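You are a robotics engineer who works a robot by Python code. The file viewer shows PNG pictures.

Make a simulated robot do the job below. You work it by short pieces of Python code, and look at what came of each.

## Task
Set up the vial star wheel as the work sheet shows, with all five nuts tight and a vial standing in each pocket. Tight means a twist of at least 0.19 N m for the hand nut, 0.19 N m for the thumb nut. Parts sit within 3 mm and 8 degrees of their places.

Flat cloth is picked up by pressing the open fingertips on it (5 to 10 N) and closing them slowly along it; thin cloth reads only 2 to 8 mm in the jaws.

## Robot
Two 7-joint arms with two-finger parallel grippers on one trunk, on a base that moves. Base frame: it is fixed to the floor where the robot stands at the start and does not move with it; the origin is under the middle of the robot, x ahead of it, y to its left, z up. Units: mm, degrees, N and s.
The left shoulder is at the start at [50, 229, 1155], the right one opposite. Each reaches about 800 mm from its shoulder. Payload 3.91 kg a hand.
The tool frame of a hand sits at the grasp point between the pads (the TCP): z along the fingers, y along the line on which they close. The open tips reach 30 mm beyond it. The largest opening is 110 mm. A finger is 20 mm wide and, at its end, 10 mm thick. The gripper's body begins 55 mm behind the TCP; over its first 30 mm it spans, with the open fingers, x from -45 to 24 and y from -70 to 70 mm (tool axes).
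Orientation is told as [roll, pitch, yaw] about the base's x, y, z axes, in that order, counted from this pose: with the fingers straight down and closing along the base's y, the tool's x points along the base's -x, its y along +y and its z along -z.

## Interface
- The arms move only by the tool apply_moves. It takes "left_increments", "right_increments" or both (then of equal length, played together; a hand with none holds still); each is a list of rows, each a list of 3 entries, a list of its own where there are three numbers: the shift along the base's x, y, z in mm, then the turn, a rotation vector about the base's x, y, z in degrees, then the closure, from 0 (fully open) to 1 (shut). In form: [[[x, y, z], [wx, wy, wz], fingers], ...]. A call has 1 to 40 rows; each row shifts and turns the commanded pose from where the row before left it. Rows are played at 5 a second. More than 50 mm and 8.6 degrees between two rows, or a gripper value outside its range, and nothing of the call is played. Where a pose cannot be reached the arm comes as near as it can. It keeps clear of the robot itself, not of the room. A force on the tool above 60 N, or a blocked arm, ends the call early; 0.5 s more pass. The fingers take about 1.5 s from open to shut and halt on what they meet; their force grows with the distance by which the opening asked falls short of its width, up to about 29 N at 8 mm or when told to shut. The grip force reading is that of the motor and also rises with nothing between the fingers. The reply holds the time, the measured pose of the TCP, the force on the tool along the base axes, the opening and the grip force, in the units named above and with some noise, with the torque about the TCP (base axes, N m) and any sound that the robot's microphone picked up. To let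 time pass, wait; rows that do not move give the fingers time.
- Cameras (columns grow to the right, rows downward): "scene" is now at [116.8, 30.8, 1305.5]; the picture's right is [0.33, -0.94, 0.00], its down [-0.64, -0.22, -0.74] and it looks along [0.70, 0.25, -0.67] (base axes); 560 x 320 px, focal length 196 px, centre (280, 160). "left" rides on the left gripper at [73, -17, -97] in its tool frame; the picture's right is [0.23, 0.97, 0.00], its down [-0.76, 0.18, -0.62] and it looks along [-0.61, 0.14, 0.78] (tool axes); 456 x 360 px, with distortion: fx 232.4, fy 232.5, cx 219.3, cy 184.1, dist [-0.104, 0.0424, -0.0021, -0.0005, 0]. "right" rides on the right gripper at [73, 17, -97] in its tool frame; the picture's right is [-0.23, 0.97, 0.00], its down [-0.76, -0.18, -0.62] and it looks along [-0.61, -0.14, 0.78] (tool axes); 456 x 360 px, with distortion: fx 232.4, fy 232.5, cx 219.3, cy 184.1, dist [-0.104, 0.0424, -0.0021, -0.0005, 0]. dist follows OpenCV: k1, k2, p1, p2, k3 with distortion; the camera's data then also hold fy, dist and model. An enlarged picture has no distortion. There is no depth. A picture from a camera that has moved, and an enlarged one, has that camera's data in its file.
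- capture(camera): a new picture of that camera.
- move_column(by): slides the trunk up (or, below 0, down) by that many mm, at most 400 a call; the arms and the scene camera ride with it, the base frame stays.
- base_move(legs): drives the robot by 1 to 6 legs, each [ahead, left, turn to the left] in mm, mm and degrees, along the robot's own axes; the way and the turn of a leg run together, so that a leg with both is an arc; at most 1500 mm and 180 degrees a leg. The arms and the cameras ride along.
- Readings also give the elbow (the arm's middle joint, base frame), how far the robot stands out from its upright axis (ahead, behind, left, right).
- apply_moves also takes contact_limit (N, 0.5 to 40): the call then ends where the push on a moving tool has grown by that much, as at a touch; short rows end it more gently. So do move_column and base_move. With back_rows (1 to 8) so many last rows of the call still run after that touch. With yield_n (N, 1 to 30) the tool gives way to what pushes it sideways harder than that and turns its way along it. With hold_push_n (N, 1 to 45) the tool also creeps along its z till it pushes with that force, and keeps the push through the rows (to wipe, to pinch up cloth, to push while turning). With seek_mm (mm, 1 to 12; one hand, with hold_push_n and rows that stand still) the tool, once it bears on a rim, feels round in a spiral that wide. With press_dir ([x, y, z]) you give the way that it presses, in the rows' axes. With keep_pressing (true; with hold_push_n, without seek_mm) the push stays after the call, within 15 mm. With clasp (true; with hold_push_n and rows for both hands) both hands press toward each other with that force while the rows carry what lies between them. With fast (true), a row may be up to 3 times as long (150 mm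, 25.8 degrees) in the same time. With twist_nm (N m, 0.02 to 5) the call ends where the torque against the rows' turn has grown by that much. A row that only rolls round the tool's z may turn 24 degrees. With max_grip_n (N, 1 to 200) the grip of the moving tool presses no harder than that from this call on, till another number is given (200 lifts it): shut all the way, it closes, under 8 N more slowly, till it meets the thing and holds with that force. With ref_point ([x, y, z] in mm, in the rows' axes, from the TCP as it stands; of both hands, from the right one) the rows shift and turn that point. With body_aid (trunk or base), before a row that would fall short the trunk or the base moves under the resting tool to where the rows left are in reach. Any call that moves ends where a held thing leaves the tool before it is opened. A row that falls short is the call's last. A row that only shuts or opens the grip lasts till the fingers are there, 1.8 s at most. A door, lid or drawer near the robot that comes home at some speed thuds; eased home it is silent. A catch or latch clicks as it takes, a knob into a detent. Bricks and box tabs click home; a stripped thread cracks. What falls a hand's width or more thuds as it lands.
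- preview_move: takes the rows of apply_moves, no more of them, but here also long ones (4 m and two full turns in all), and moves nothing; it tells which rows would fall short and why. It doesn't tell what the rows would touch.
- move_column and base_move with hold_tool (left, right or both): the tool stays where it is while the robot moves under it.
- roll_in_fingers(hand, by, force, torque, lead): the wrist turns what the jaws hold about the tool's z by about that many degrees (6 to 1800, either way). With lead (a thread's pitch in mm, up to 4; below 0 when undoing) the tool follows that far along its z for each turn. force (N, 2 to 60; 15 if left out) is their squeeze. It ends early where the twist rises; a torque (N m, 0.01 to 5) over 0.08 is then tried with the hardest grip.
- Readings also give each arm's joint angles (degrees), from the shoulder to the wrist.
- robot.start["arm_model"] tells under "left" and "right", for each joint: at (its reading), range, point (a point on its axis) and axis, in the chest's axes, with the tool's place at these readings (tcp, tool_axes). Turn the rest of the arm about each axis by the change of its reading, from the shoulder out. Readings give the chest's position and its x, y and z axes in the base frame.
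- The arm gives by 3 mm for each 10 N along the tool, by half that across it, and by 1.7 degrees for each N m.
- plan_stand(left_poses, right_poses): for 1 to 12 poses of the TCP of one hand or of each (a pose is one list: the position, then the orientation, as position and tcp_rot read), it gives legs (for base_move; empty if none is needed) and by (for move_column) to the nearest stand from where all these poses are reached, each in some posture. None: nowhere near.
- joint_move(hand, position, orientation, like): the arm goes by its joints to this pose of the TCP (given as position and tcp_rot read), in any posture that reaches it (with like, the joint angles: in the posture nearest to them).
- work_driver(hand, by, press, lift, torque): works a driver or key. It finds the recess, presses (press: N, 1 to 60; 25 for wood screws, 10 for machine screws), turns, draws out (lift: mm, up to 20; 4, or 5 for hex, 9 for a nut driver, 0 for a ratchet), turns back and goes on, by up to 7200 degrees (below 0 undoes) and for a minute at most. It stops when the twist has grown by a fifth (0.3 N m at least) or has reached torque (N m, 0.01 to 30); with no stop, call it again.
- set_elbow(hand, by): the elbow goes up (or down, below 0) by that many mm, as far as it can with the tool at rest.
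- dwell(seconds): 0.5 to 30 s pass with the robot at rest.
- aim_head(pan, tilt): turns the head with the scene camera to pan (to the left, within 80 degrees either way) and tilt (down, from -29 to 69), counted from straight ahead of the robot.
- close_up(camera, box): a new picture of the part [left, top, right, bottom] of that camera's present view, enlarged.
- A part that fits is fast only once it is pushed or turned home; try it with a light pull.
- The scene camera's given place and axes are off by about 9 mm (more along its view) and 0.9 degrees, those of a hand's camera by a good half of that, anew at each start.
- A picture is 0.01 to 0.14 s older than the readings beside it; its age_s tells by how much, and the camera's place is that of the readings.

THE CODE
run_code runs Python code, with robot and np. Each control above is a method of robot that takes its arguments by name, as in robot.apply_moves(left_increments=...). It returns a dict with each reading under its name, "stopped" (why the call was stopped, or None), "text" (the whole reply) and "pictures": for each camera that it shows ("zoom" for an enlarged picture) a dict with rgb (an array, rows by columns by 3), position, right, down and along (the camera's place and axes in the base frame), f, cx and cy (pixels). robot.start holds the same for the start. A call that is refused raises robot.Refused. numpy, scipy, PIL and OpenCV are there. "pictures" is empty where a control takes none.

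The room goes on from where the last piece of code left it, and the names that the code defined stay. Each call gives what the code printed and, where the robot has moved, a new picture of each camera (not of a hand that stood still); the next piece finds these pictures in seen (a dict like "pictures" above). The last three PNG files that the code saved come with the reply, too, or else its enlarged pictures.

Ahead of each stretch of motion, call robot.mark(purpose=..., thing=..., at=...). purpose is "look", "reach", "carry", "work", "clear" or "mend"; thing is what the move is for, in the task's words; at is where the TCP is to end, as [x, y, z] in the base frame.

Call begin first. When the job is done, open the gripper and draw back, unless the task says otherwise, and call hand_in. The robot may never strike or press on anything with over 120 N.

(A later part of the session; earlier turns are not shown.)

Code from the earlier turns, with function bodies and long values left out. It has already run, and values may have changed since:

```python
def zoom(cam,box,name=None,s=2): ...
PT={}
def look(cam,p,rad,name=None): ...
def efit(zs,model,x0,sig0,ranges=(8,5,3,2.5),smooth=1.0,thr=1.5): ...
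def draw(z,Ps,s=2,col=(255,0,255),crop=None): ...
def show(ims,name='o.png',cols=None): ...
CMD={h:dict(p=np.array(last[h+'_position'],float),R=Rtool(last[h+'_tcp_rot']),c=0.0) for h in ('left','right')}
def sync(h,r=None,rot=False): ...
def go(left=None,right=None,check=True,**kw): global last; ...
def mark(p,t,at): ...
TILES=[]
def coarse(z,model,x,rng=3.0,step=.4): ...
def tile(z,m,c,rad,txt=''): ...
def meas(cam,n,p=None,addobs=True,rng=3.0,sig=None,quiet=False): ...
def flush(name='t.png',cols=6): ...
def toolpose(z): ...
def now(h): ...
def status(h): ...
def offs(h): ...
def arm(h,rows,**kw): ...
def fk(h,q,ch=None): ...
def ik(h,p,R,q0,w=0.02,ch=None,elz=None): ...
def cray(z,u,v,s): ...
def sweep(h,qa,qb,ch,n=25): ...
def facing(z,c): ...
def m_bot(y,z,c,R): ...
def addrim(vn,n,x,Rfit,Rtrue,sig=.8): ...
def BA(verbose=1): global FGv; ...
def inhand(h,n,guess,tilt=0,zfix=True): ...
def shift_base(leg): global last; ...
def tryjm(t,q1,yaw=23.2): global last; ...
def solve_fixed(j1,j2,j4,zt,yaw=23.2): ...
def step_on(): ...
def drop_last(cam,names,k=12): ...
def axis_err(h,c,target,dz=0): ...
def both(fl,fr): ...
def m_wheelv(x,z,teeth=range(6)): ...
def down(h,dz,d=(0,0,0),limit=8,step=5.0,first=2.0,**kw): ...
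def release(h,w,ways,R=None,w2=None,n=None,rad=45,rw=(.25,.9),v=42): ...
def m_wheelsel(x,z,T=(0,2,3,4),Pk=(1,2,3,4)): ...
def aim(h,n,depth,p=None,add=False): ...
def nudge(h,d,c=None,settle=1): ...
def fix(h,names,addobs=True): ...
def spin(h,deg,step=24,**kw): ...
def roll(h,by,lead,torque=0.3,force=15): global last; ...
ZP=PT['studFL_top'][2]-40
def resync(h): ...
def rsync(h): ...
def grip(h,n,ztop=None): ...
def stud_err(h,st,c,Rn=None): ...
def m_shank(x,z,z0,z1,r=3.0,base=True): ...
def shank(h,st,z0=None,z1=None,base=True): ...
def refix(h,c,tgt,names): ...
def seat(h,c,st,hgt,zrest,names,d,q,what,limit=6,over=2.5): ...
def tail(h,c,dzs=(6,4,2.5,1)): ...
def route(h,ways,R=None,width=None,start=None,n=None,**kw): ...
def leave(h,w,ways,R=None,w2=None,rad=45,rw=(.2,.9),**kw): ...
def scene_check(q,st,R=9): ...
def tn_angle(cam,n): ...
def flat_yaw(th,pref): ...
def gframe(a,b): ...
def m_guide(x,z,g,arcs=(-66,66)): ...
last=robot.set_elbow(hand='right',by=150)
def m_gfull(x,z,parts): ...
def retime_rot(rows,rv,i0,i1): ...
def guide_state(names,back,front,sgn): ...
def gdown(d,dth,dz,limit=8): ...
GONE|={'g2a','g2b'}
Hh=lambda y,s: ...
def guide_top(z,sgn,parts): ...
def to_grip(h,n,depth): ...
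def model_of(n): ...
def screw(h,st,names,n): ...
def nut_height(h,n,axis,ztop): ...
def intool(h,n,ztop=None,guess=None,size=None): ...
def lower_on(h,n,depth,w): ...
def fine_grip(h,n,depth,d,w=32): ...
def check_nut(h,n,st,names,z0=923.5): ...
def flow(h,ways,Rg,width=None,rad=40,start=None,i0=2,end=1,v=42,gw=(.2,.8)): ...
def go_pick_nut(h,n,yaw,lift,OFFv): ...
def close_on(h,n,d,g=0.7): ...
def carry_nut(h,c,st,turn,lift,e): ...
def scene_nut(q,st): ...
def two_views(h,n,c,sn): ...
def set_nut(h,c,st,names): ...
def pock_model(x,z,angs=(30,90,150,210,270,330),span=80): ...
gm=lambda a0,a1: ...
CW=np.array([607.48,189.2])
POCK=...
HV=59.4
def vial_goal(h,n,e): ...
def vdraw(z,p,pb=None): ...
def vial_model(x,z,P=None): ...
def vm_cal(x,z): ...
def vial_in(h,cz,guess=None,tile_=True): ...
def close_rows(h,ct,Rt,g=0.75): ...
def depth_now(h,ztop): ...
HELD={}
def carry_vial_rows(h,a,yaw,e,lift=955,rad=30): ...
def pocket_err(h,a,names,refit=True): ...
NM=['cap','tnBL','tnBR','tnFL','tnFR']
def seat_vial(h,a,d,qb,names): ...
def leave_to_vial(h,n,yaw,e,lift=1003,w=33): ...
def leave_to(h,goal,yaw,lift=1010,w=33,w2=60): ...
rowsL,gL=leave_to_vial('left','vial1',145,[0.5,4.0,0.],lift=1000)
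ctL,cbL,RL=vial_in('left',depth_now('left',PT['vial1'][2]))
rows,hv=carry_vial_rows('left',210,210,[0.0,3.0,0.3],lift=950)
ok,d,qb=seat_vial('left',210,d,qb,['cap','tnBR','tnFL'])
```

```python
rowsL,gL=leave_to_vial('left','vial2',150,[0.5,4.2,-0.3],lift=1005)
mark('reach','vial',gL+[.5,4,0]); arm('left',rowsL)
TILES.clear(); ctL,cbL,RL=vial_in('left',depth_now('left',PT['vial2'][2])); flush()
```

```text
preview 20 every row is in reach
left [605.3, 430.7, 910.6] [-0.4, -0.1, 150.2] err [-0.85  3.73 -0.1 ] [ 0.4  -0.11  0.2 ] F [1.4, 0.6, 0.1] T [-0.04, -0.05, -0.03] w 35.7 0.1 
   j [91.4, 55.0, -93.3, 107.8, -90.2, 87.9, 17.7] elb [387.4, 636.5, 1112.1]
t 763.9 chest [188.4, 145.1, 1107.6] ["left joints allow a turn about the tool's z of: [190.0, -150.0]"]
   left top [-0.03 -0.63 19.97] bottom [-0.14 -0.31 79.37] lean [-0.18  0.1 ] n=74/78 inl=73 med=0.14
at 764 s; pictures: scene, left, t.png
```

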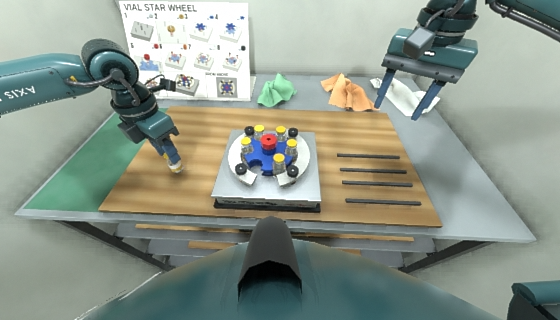

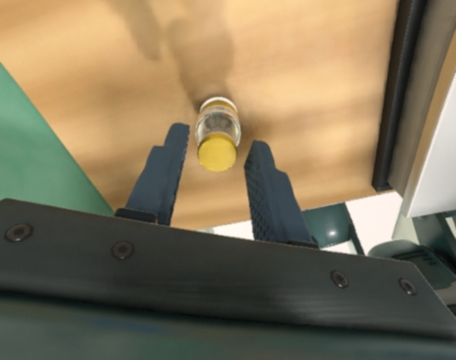

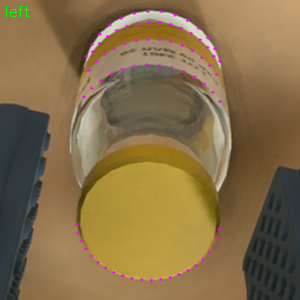

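```python
mark('reach','vial',CMD['left']['p']+[0,4,0])
arm('left',close_rows('left',ctL,RL),check=False,max_grip_n=15)
TILES.clear(); HELD['left']=vial_in('left',depth_now('left',PT['vial2'][2]))[:2]; GONE.add('vial2')
assert 19<last['left_width']<23
POCK[150][:2]-=[0.35,0.1]
rows,hv=carry_vial_rows('left',150,150,[0.6,3.2,-0.5],lift=953)
mark('carry','vial',hv+[0.6,3.2,0]); arm('left',rows)
d,qb=pocket_err('left',150,NM); flush()
```

```text
left [606.8, 430.8, 909.0] [-0.4, -0.1, 150.2] err [ 0.44  3.41 -1.38] [ 0.4  -0.11  0.2 ] F [-0.2, 0.0, 0.1] T [0.04, 0.01, 0.03] w 21.2 13.9 
   j [91.3, 54.9, -93.3, 107.6, -90.2, 87.8, 17.5] elb [389.1, 635.4, 1111.0]
t 765.2 chest [188.4, 145.2, 1107.7] ["left joints allow a turn about the tool's z of: [190.0, -150.0]"]
   left top [-0.53 -0.04 18.26] bottom [-0.93  0.11 77.66] lean [-0.37  0.26] n=75/78 inl=67 med=0.24
preview 16 every row is in reach
left [562.7, 215.6, 999.1] [0.0, 0.2, 149.7] err [-1.38  4.3   0.84] [-0.1  -0.17 -0.3 ] F [0.3, -0.4, 0.0] T [0.01, -0.02, 0.0] w 21.2 13.9 
   j [102.5, 23.1, -88.6, 108.0, -77.2, 92.2, 49.7] elb [492.8, 505.8, 1170.0]
t 768.5 chest [188.3, 145.5, 1106.0] ["left joints allow a turn about the tool's z of: [220.0, -160.0]"]
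skip tnBL n=0/64 inl=0 med=nan
skip tnBR n=0/64 inl=0 med=nan
skip tnFL n=20/64 inl=16 med=0.24
fix [ 0.56 -0.77  0.21  0.01 -0.    0.  ] {'cap': 0.3, 'tnFR': 0.3}
   left top [-0.4  -0.03 18.26] bottom [-0.95  0.13 77.66] lean [-0.43 -0.07] n=75/78 inl=68 med=0.29
   pocket seen off by [0.79 0.14] n=30/30 inl=27 med=0.35
bottom [564.18 214.33 920.76] top [564.61 214.4  980.16] shift [-0.36  0.54]
at 769 s; pictures: scene, left, t.png
```

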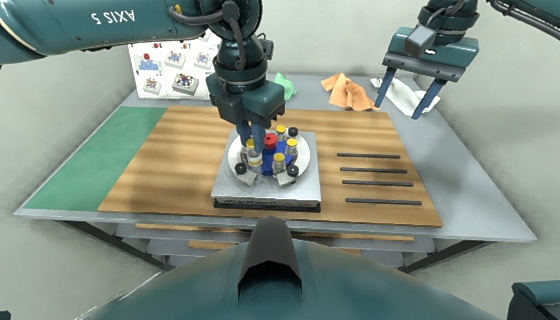

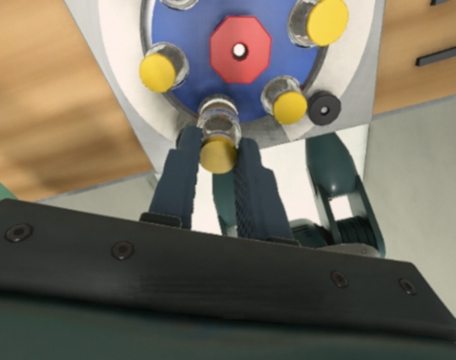

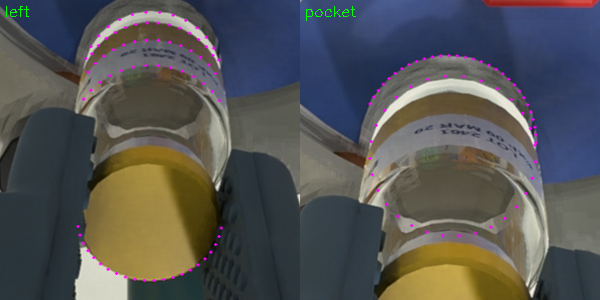

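```python
ok,d,qb=seat_vial('left',150,np.array([0,0.62,0]),qb,['cap','tnFR']); flush()
```

```text
preview 12 every row is in reach
STOPPED: stopped in row 11 (left hand): the force on the tool changed by as much as was asked; the commanded pose now lies on the row's line, as far along as the tool got
left [564.7, 214.5, 959.7] [0.0, 0.2, 149.7] err [0.62 2.7  3.4 ] [-0.1  -0.17 -0.3 ] F [-0.7, -0.2, 0.8] T [0.01, 0.0, -0.01] w 21.2 14.1 
   j [98.8, 23.3, -91.5, 109.5, -81.8, 89.0, 50.4] elb [497.5, 510.6, 1151.5]
t 771.3 chest [188.3, 145.5, 1106.0] ["left joints allow a turn about the tool's z of: [220.0, -120.0]", "stopped in row 11 (left hand): the force on the tool changed by as much as was asked; the commanded pose now lies on the row's line, as far along as the tool got"]
went 39.4 of 42.0
fix [-0.41 -0.67 -0.14  0.01  0.01 -0.02] {'cap': 0.4, 'tnFR': 0.5}
   left top [-0.21 -0.17 18.26] bottom [-0.14 -1.02 77.66] lean [0.69 0.65] n=42/78 inl=34 med=0.49
   pocket seen off by [ 0.45 -0.06] n=29/30 inl=27 med=0.35
bottom [565.28 215.44 882.07] top [564.59 214.79 941.47] shift [-1.46 -0.57]
seated
at 771 s; pictures: scene, left, t.png
```

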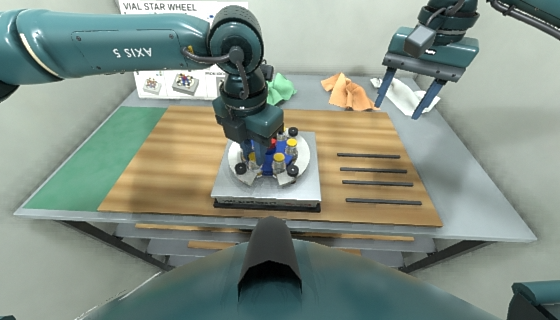

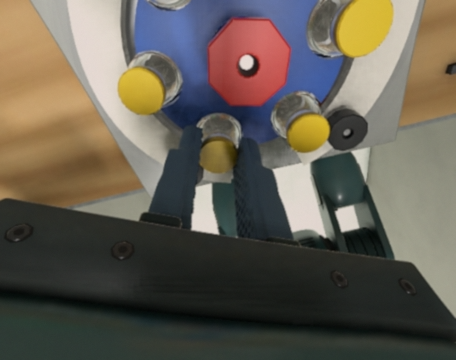

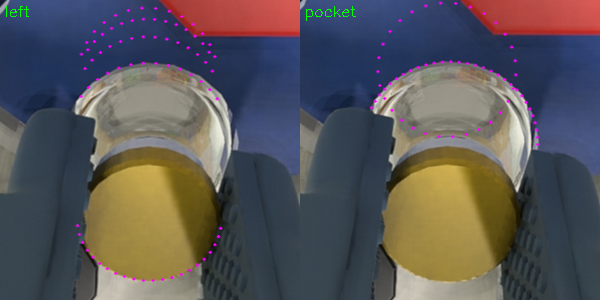

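```python
rows=leave_to('left',[620,440,1035],150,lift=1020)
mark('clear','vial',[620,444,1035]); arm('left',rows)
TILES.clear(); fix('scene',['cap','tnFL','tnFR','tnBR','tnBL'],False); TILES.clear()
for a in (30,90,150,210,270,330):
    pc=CW+50.1*np.array([np.cos(np.radians(a-.75)),np.sin(np.radians(a-.75))])
    x=meas('scene','vial1',p=[*pc,ZP+HV],addobs=False,quiet=True); print(a,'cap off pocket middle',np.round(x[:2]-pc,1),'R',round(x[3],2),efit.info)
z=look('scene',[*CW,905],105)
show([draw(z,[],3)],'a.png')
zs=dict(zoom('scene',[110,0,260,105])); show([draw(zs,[],3)],'b.png'); flush()
```

```text
preview 10 every row is in reach
left [620.5, 442.0, 1035.4] [0.5, 0.1, 150.0] err [0.5 2.  0.4] [-0.48  0.16 -0.  ] F [-0.1, 0.2, 0.0] T [0.01, -0.03, -0.02] w 60.0 0.1 
   j [103.3, 52.4, -86.5, 99.6, -79.1, 102.2, 13.3] elb [395.1, 629.8, 1157.8]
t 774.1 chest [188.7, 145.6, 1108.2] ["left joints allow a turn about the tool's z of: [180.0, -160.0]"]
fix [ 0.49  0.15 -0.26 -0.   -0.   -0.04] {'cap': 1.4, 'tnFL': 0.6, 'tnFR': 0.4, 'tnBR': 0.4, 'tnBL': 0.5}
30 cap off pocket middle [0.5 0.7] R 11.28 n=40/40 inl=40 med=0.25
90 cap off pocket middle [0.6 0.3] R 11.23 n=39/40 inl=38 med=0.13
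150 cap off pocket middle [-0.5  0. ] R 11.3 n=40/40 inl=39 med=0.13
210 cap off pocket middle [-0.2  0.1] R 11.3 n=40/40 inl=40 med=0.12
270 cap off pocket middle [ 0.2 -0.6] R 11.24 n=40/40 inl=39 med=0.12
330 cap off pocket middle [-0.7  0.5] R 11.25 n=39/40 inl=38 med=0.13
at 774 s; pictures: scene, left, a.png, b.png, t.png
```

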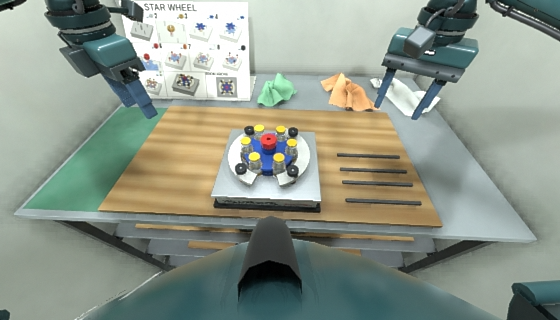

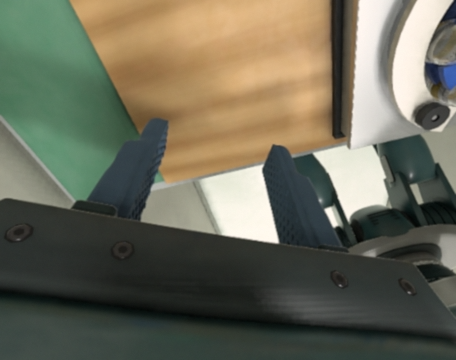

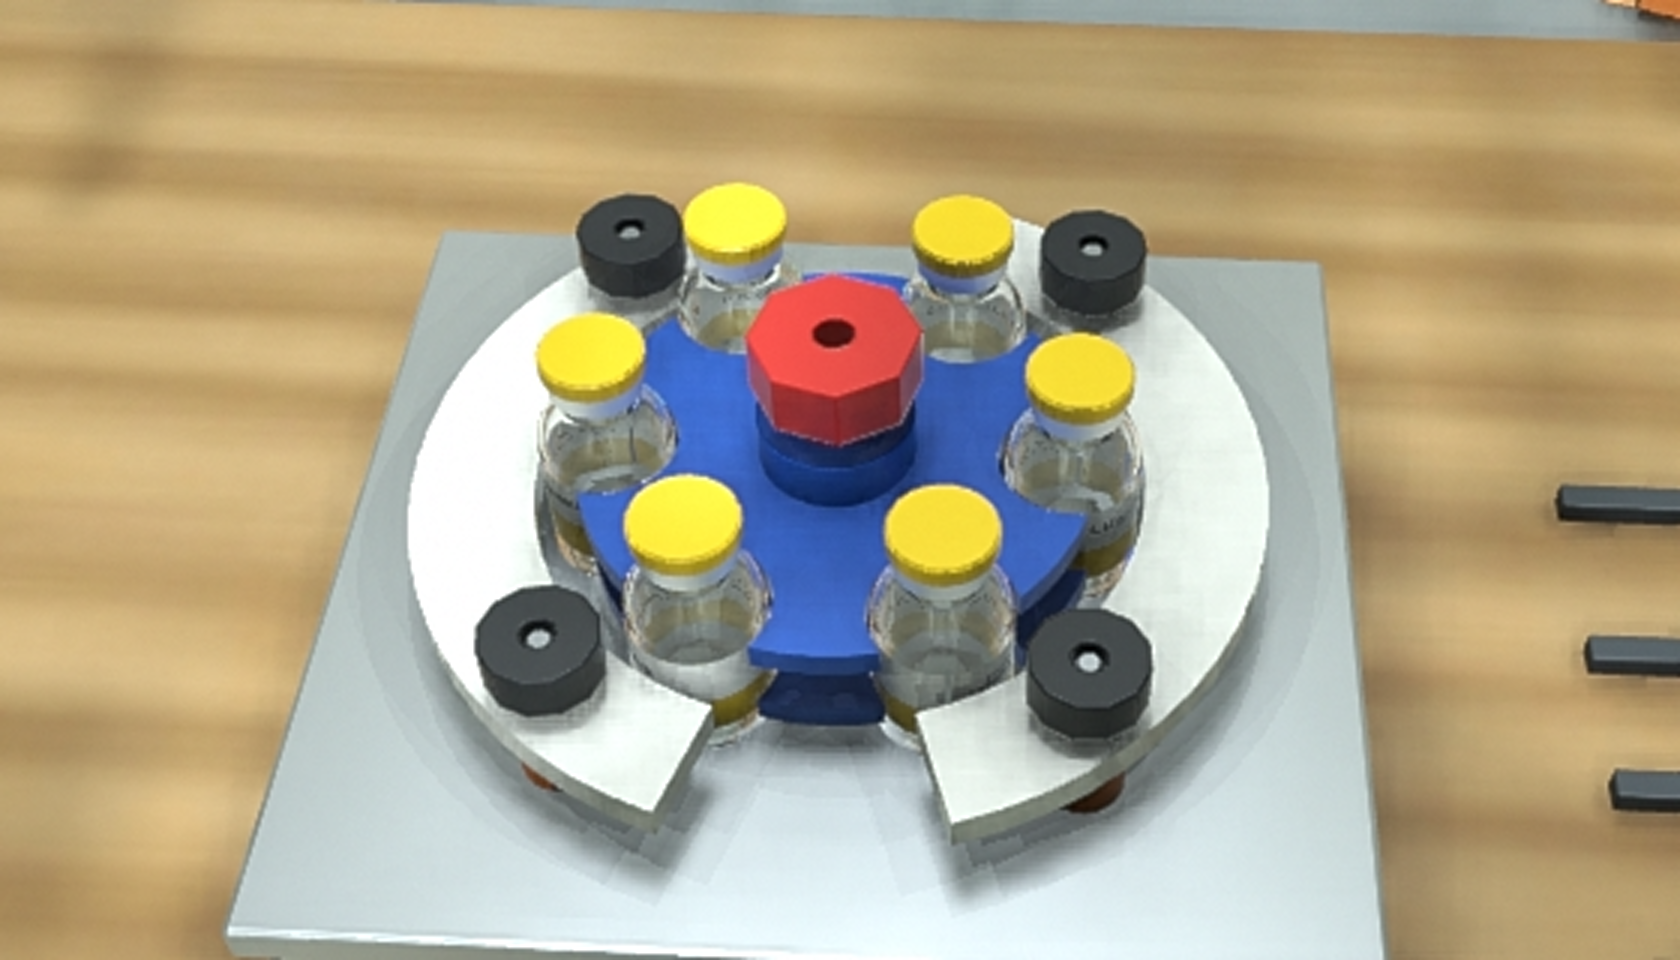

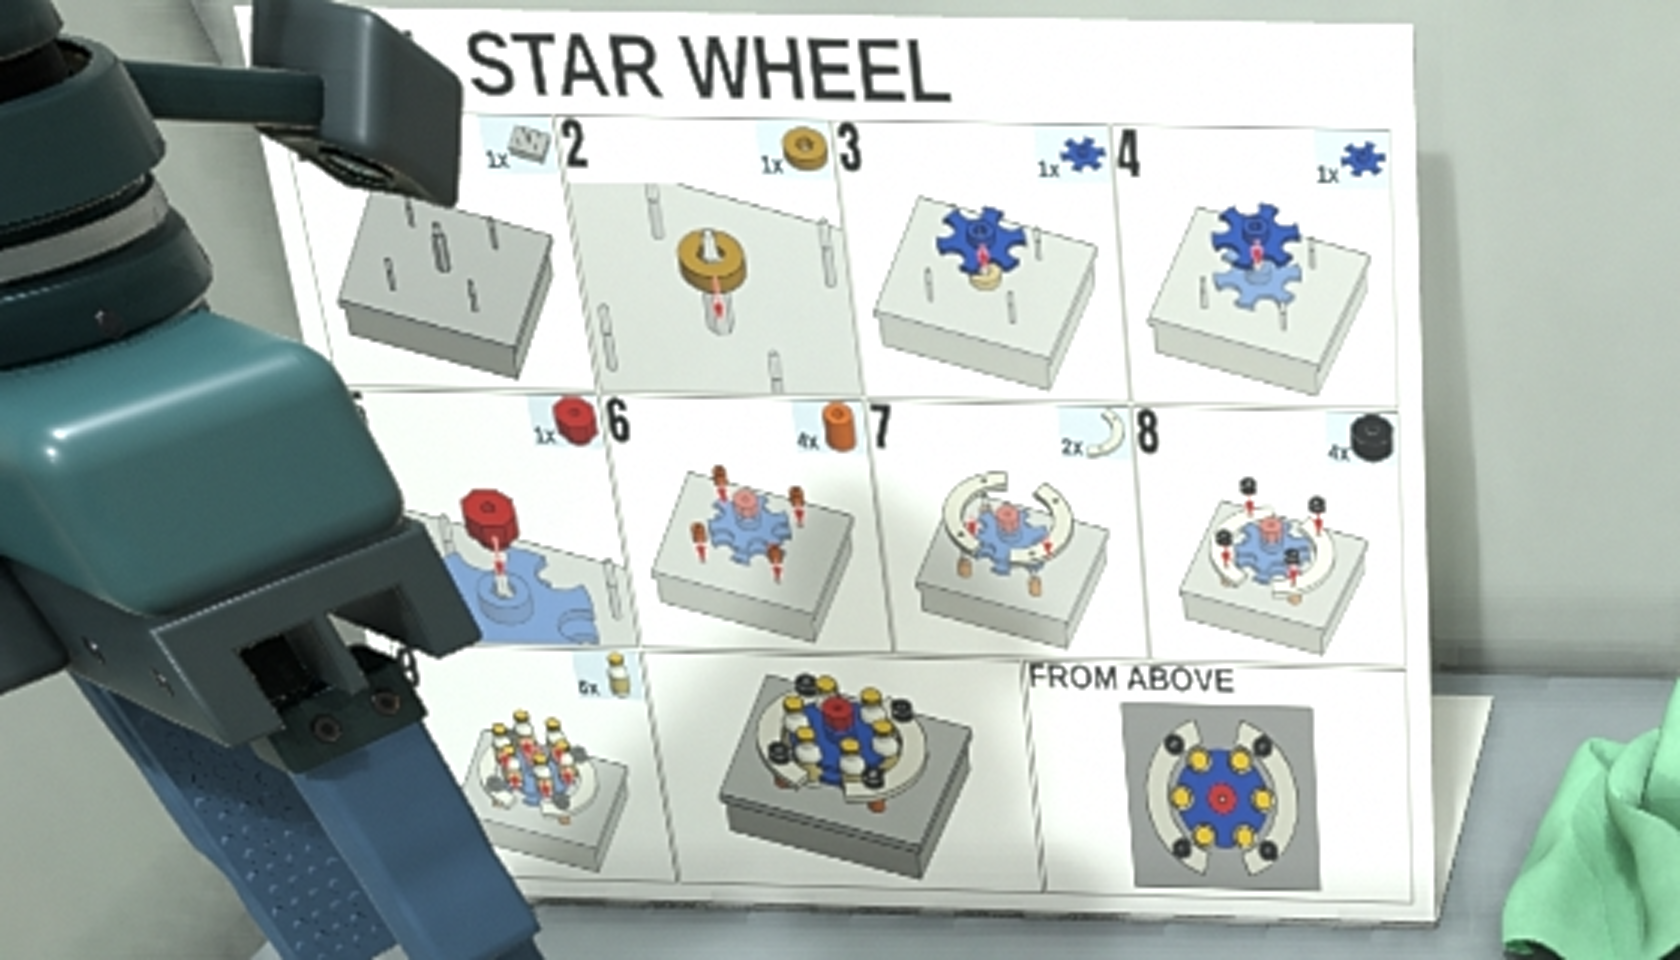

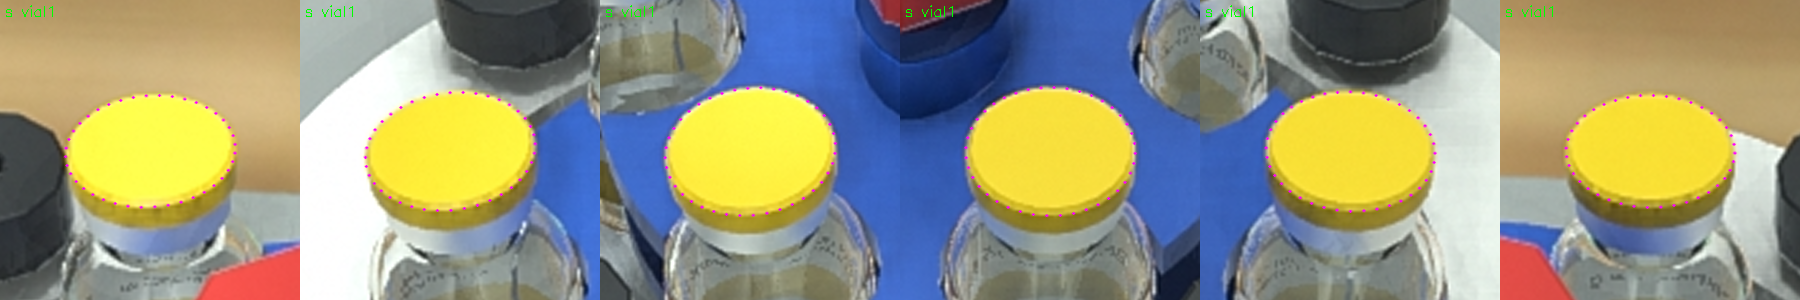

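Request:
hand_in()

```text
Handed in.
```

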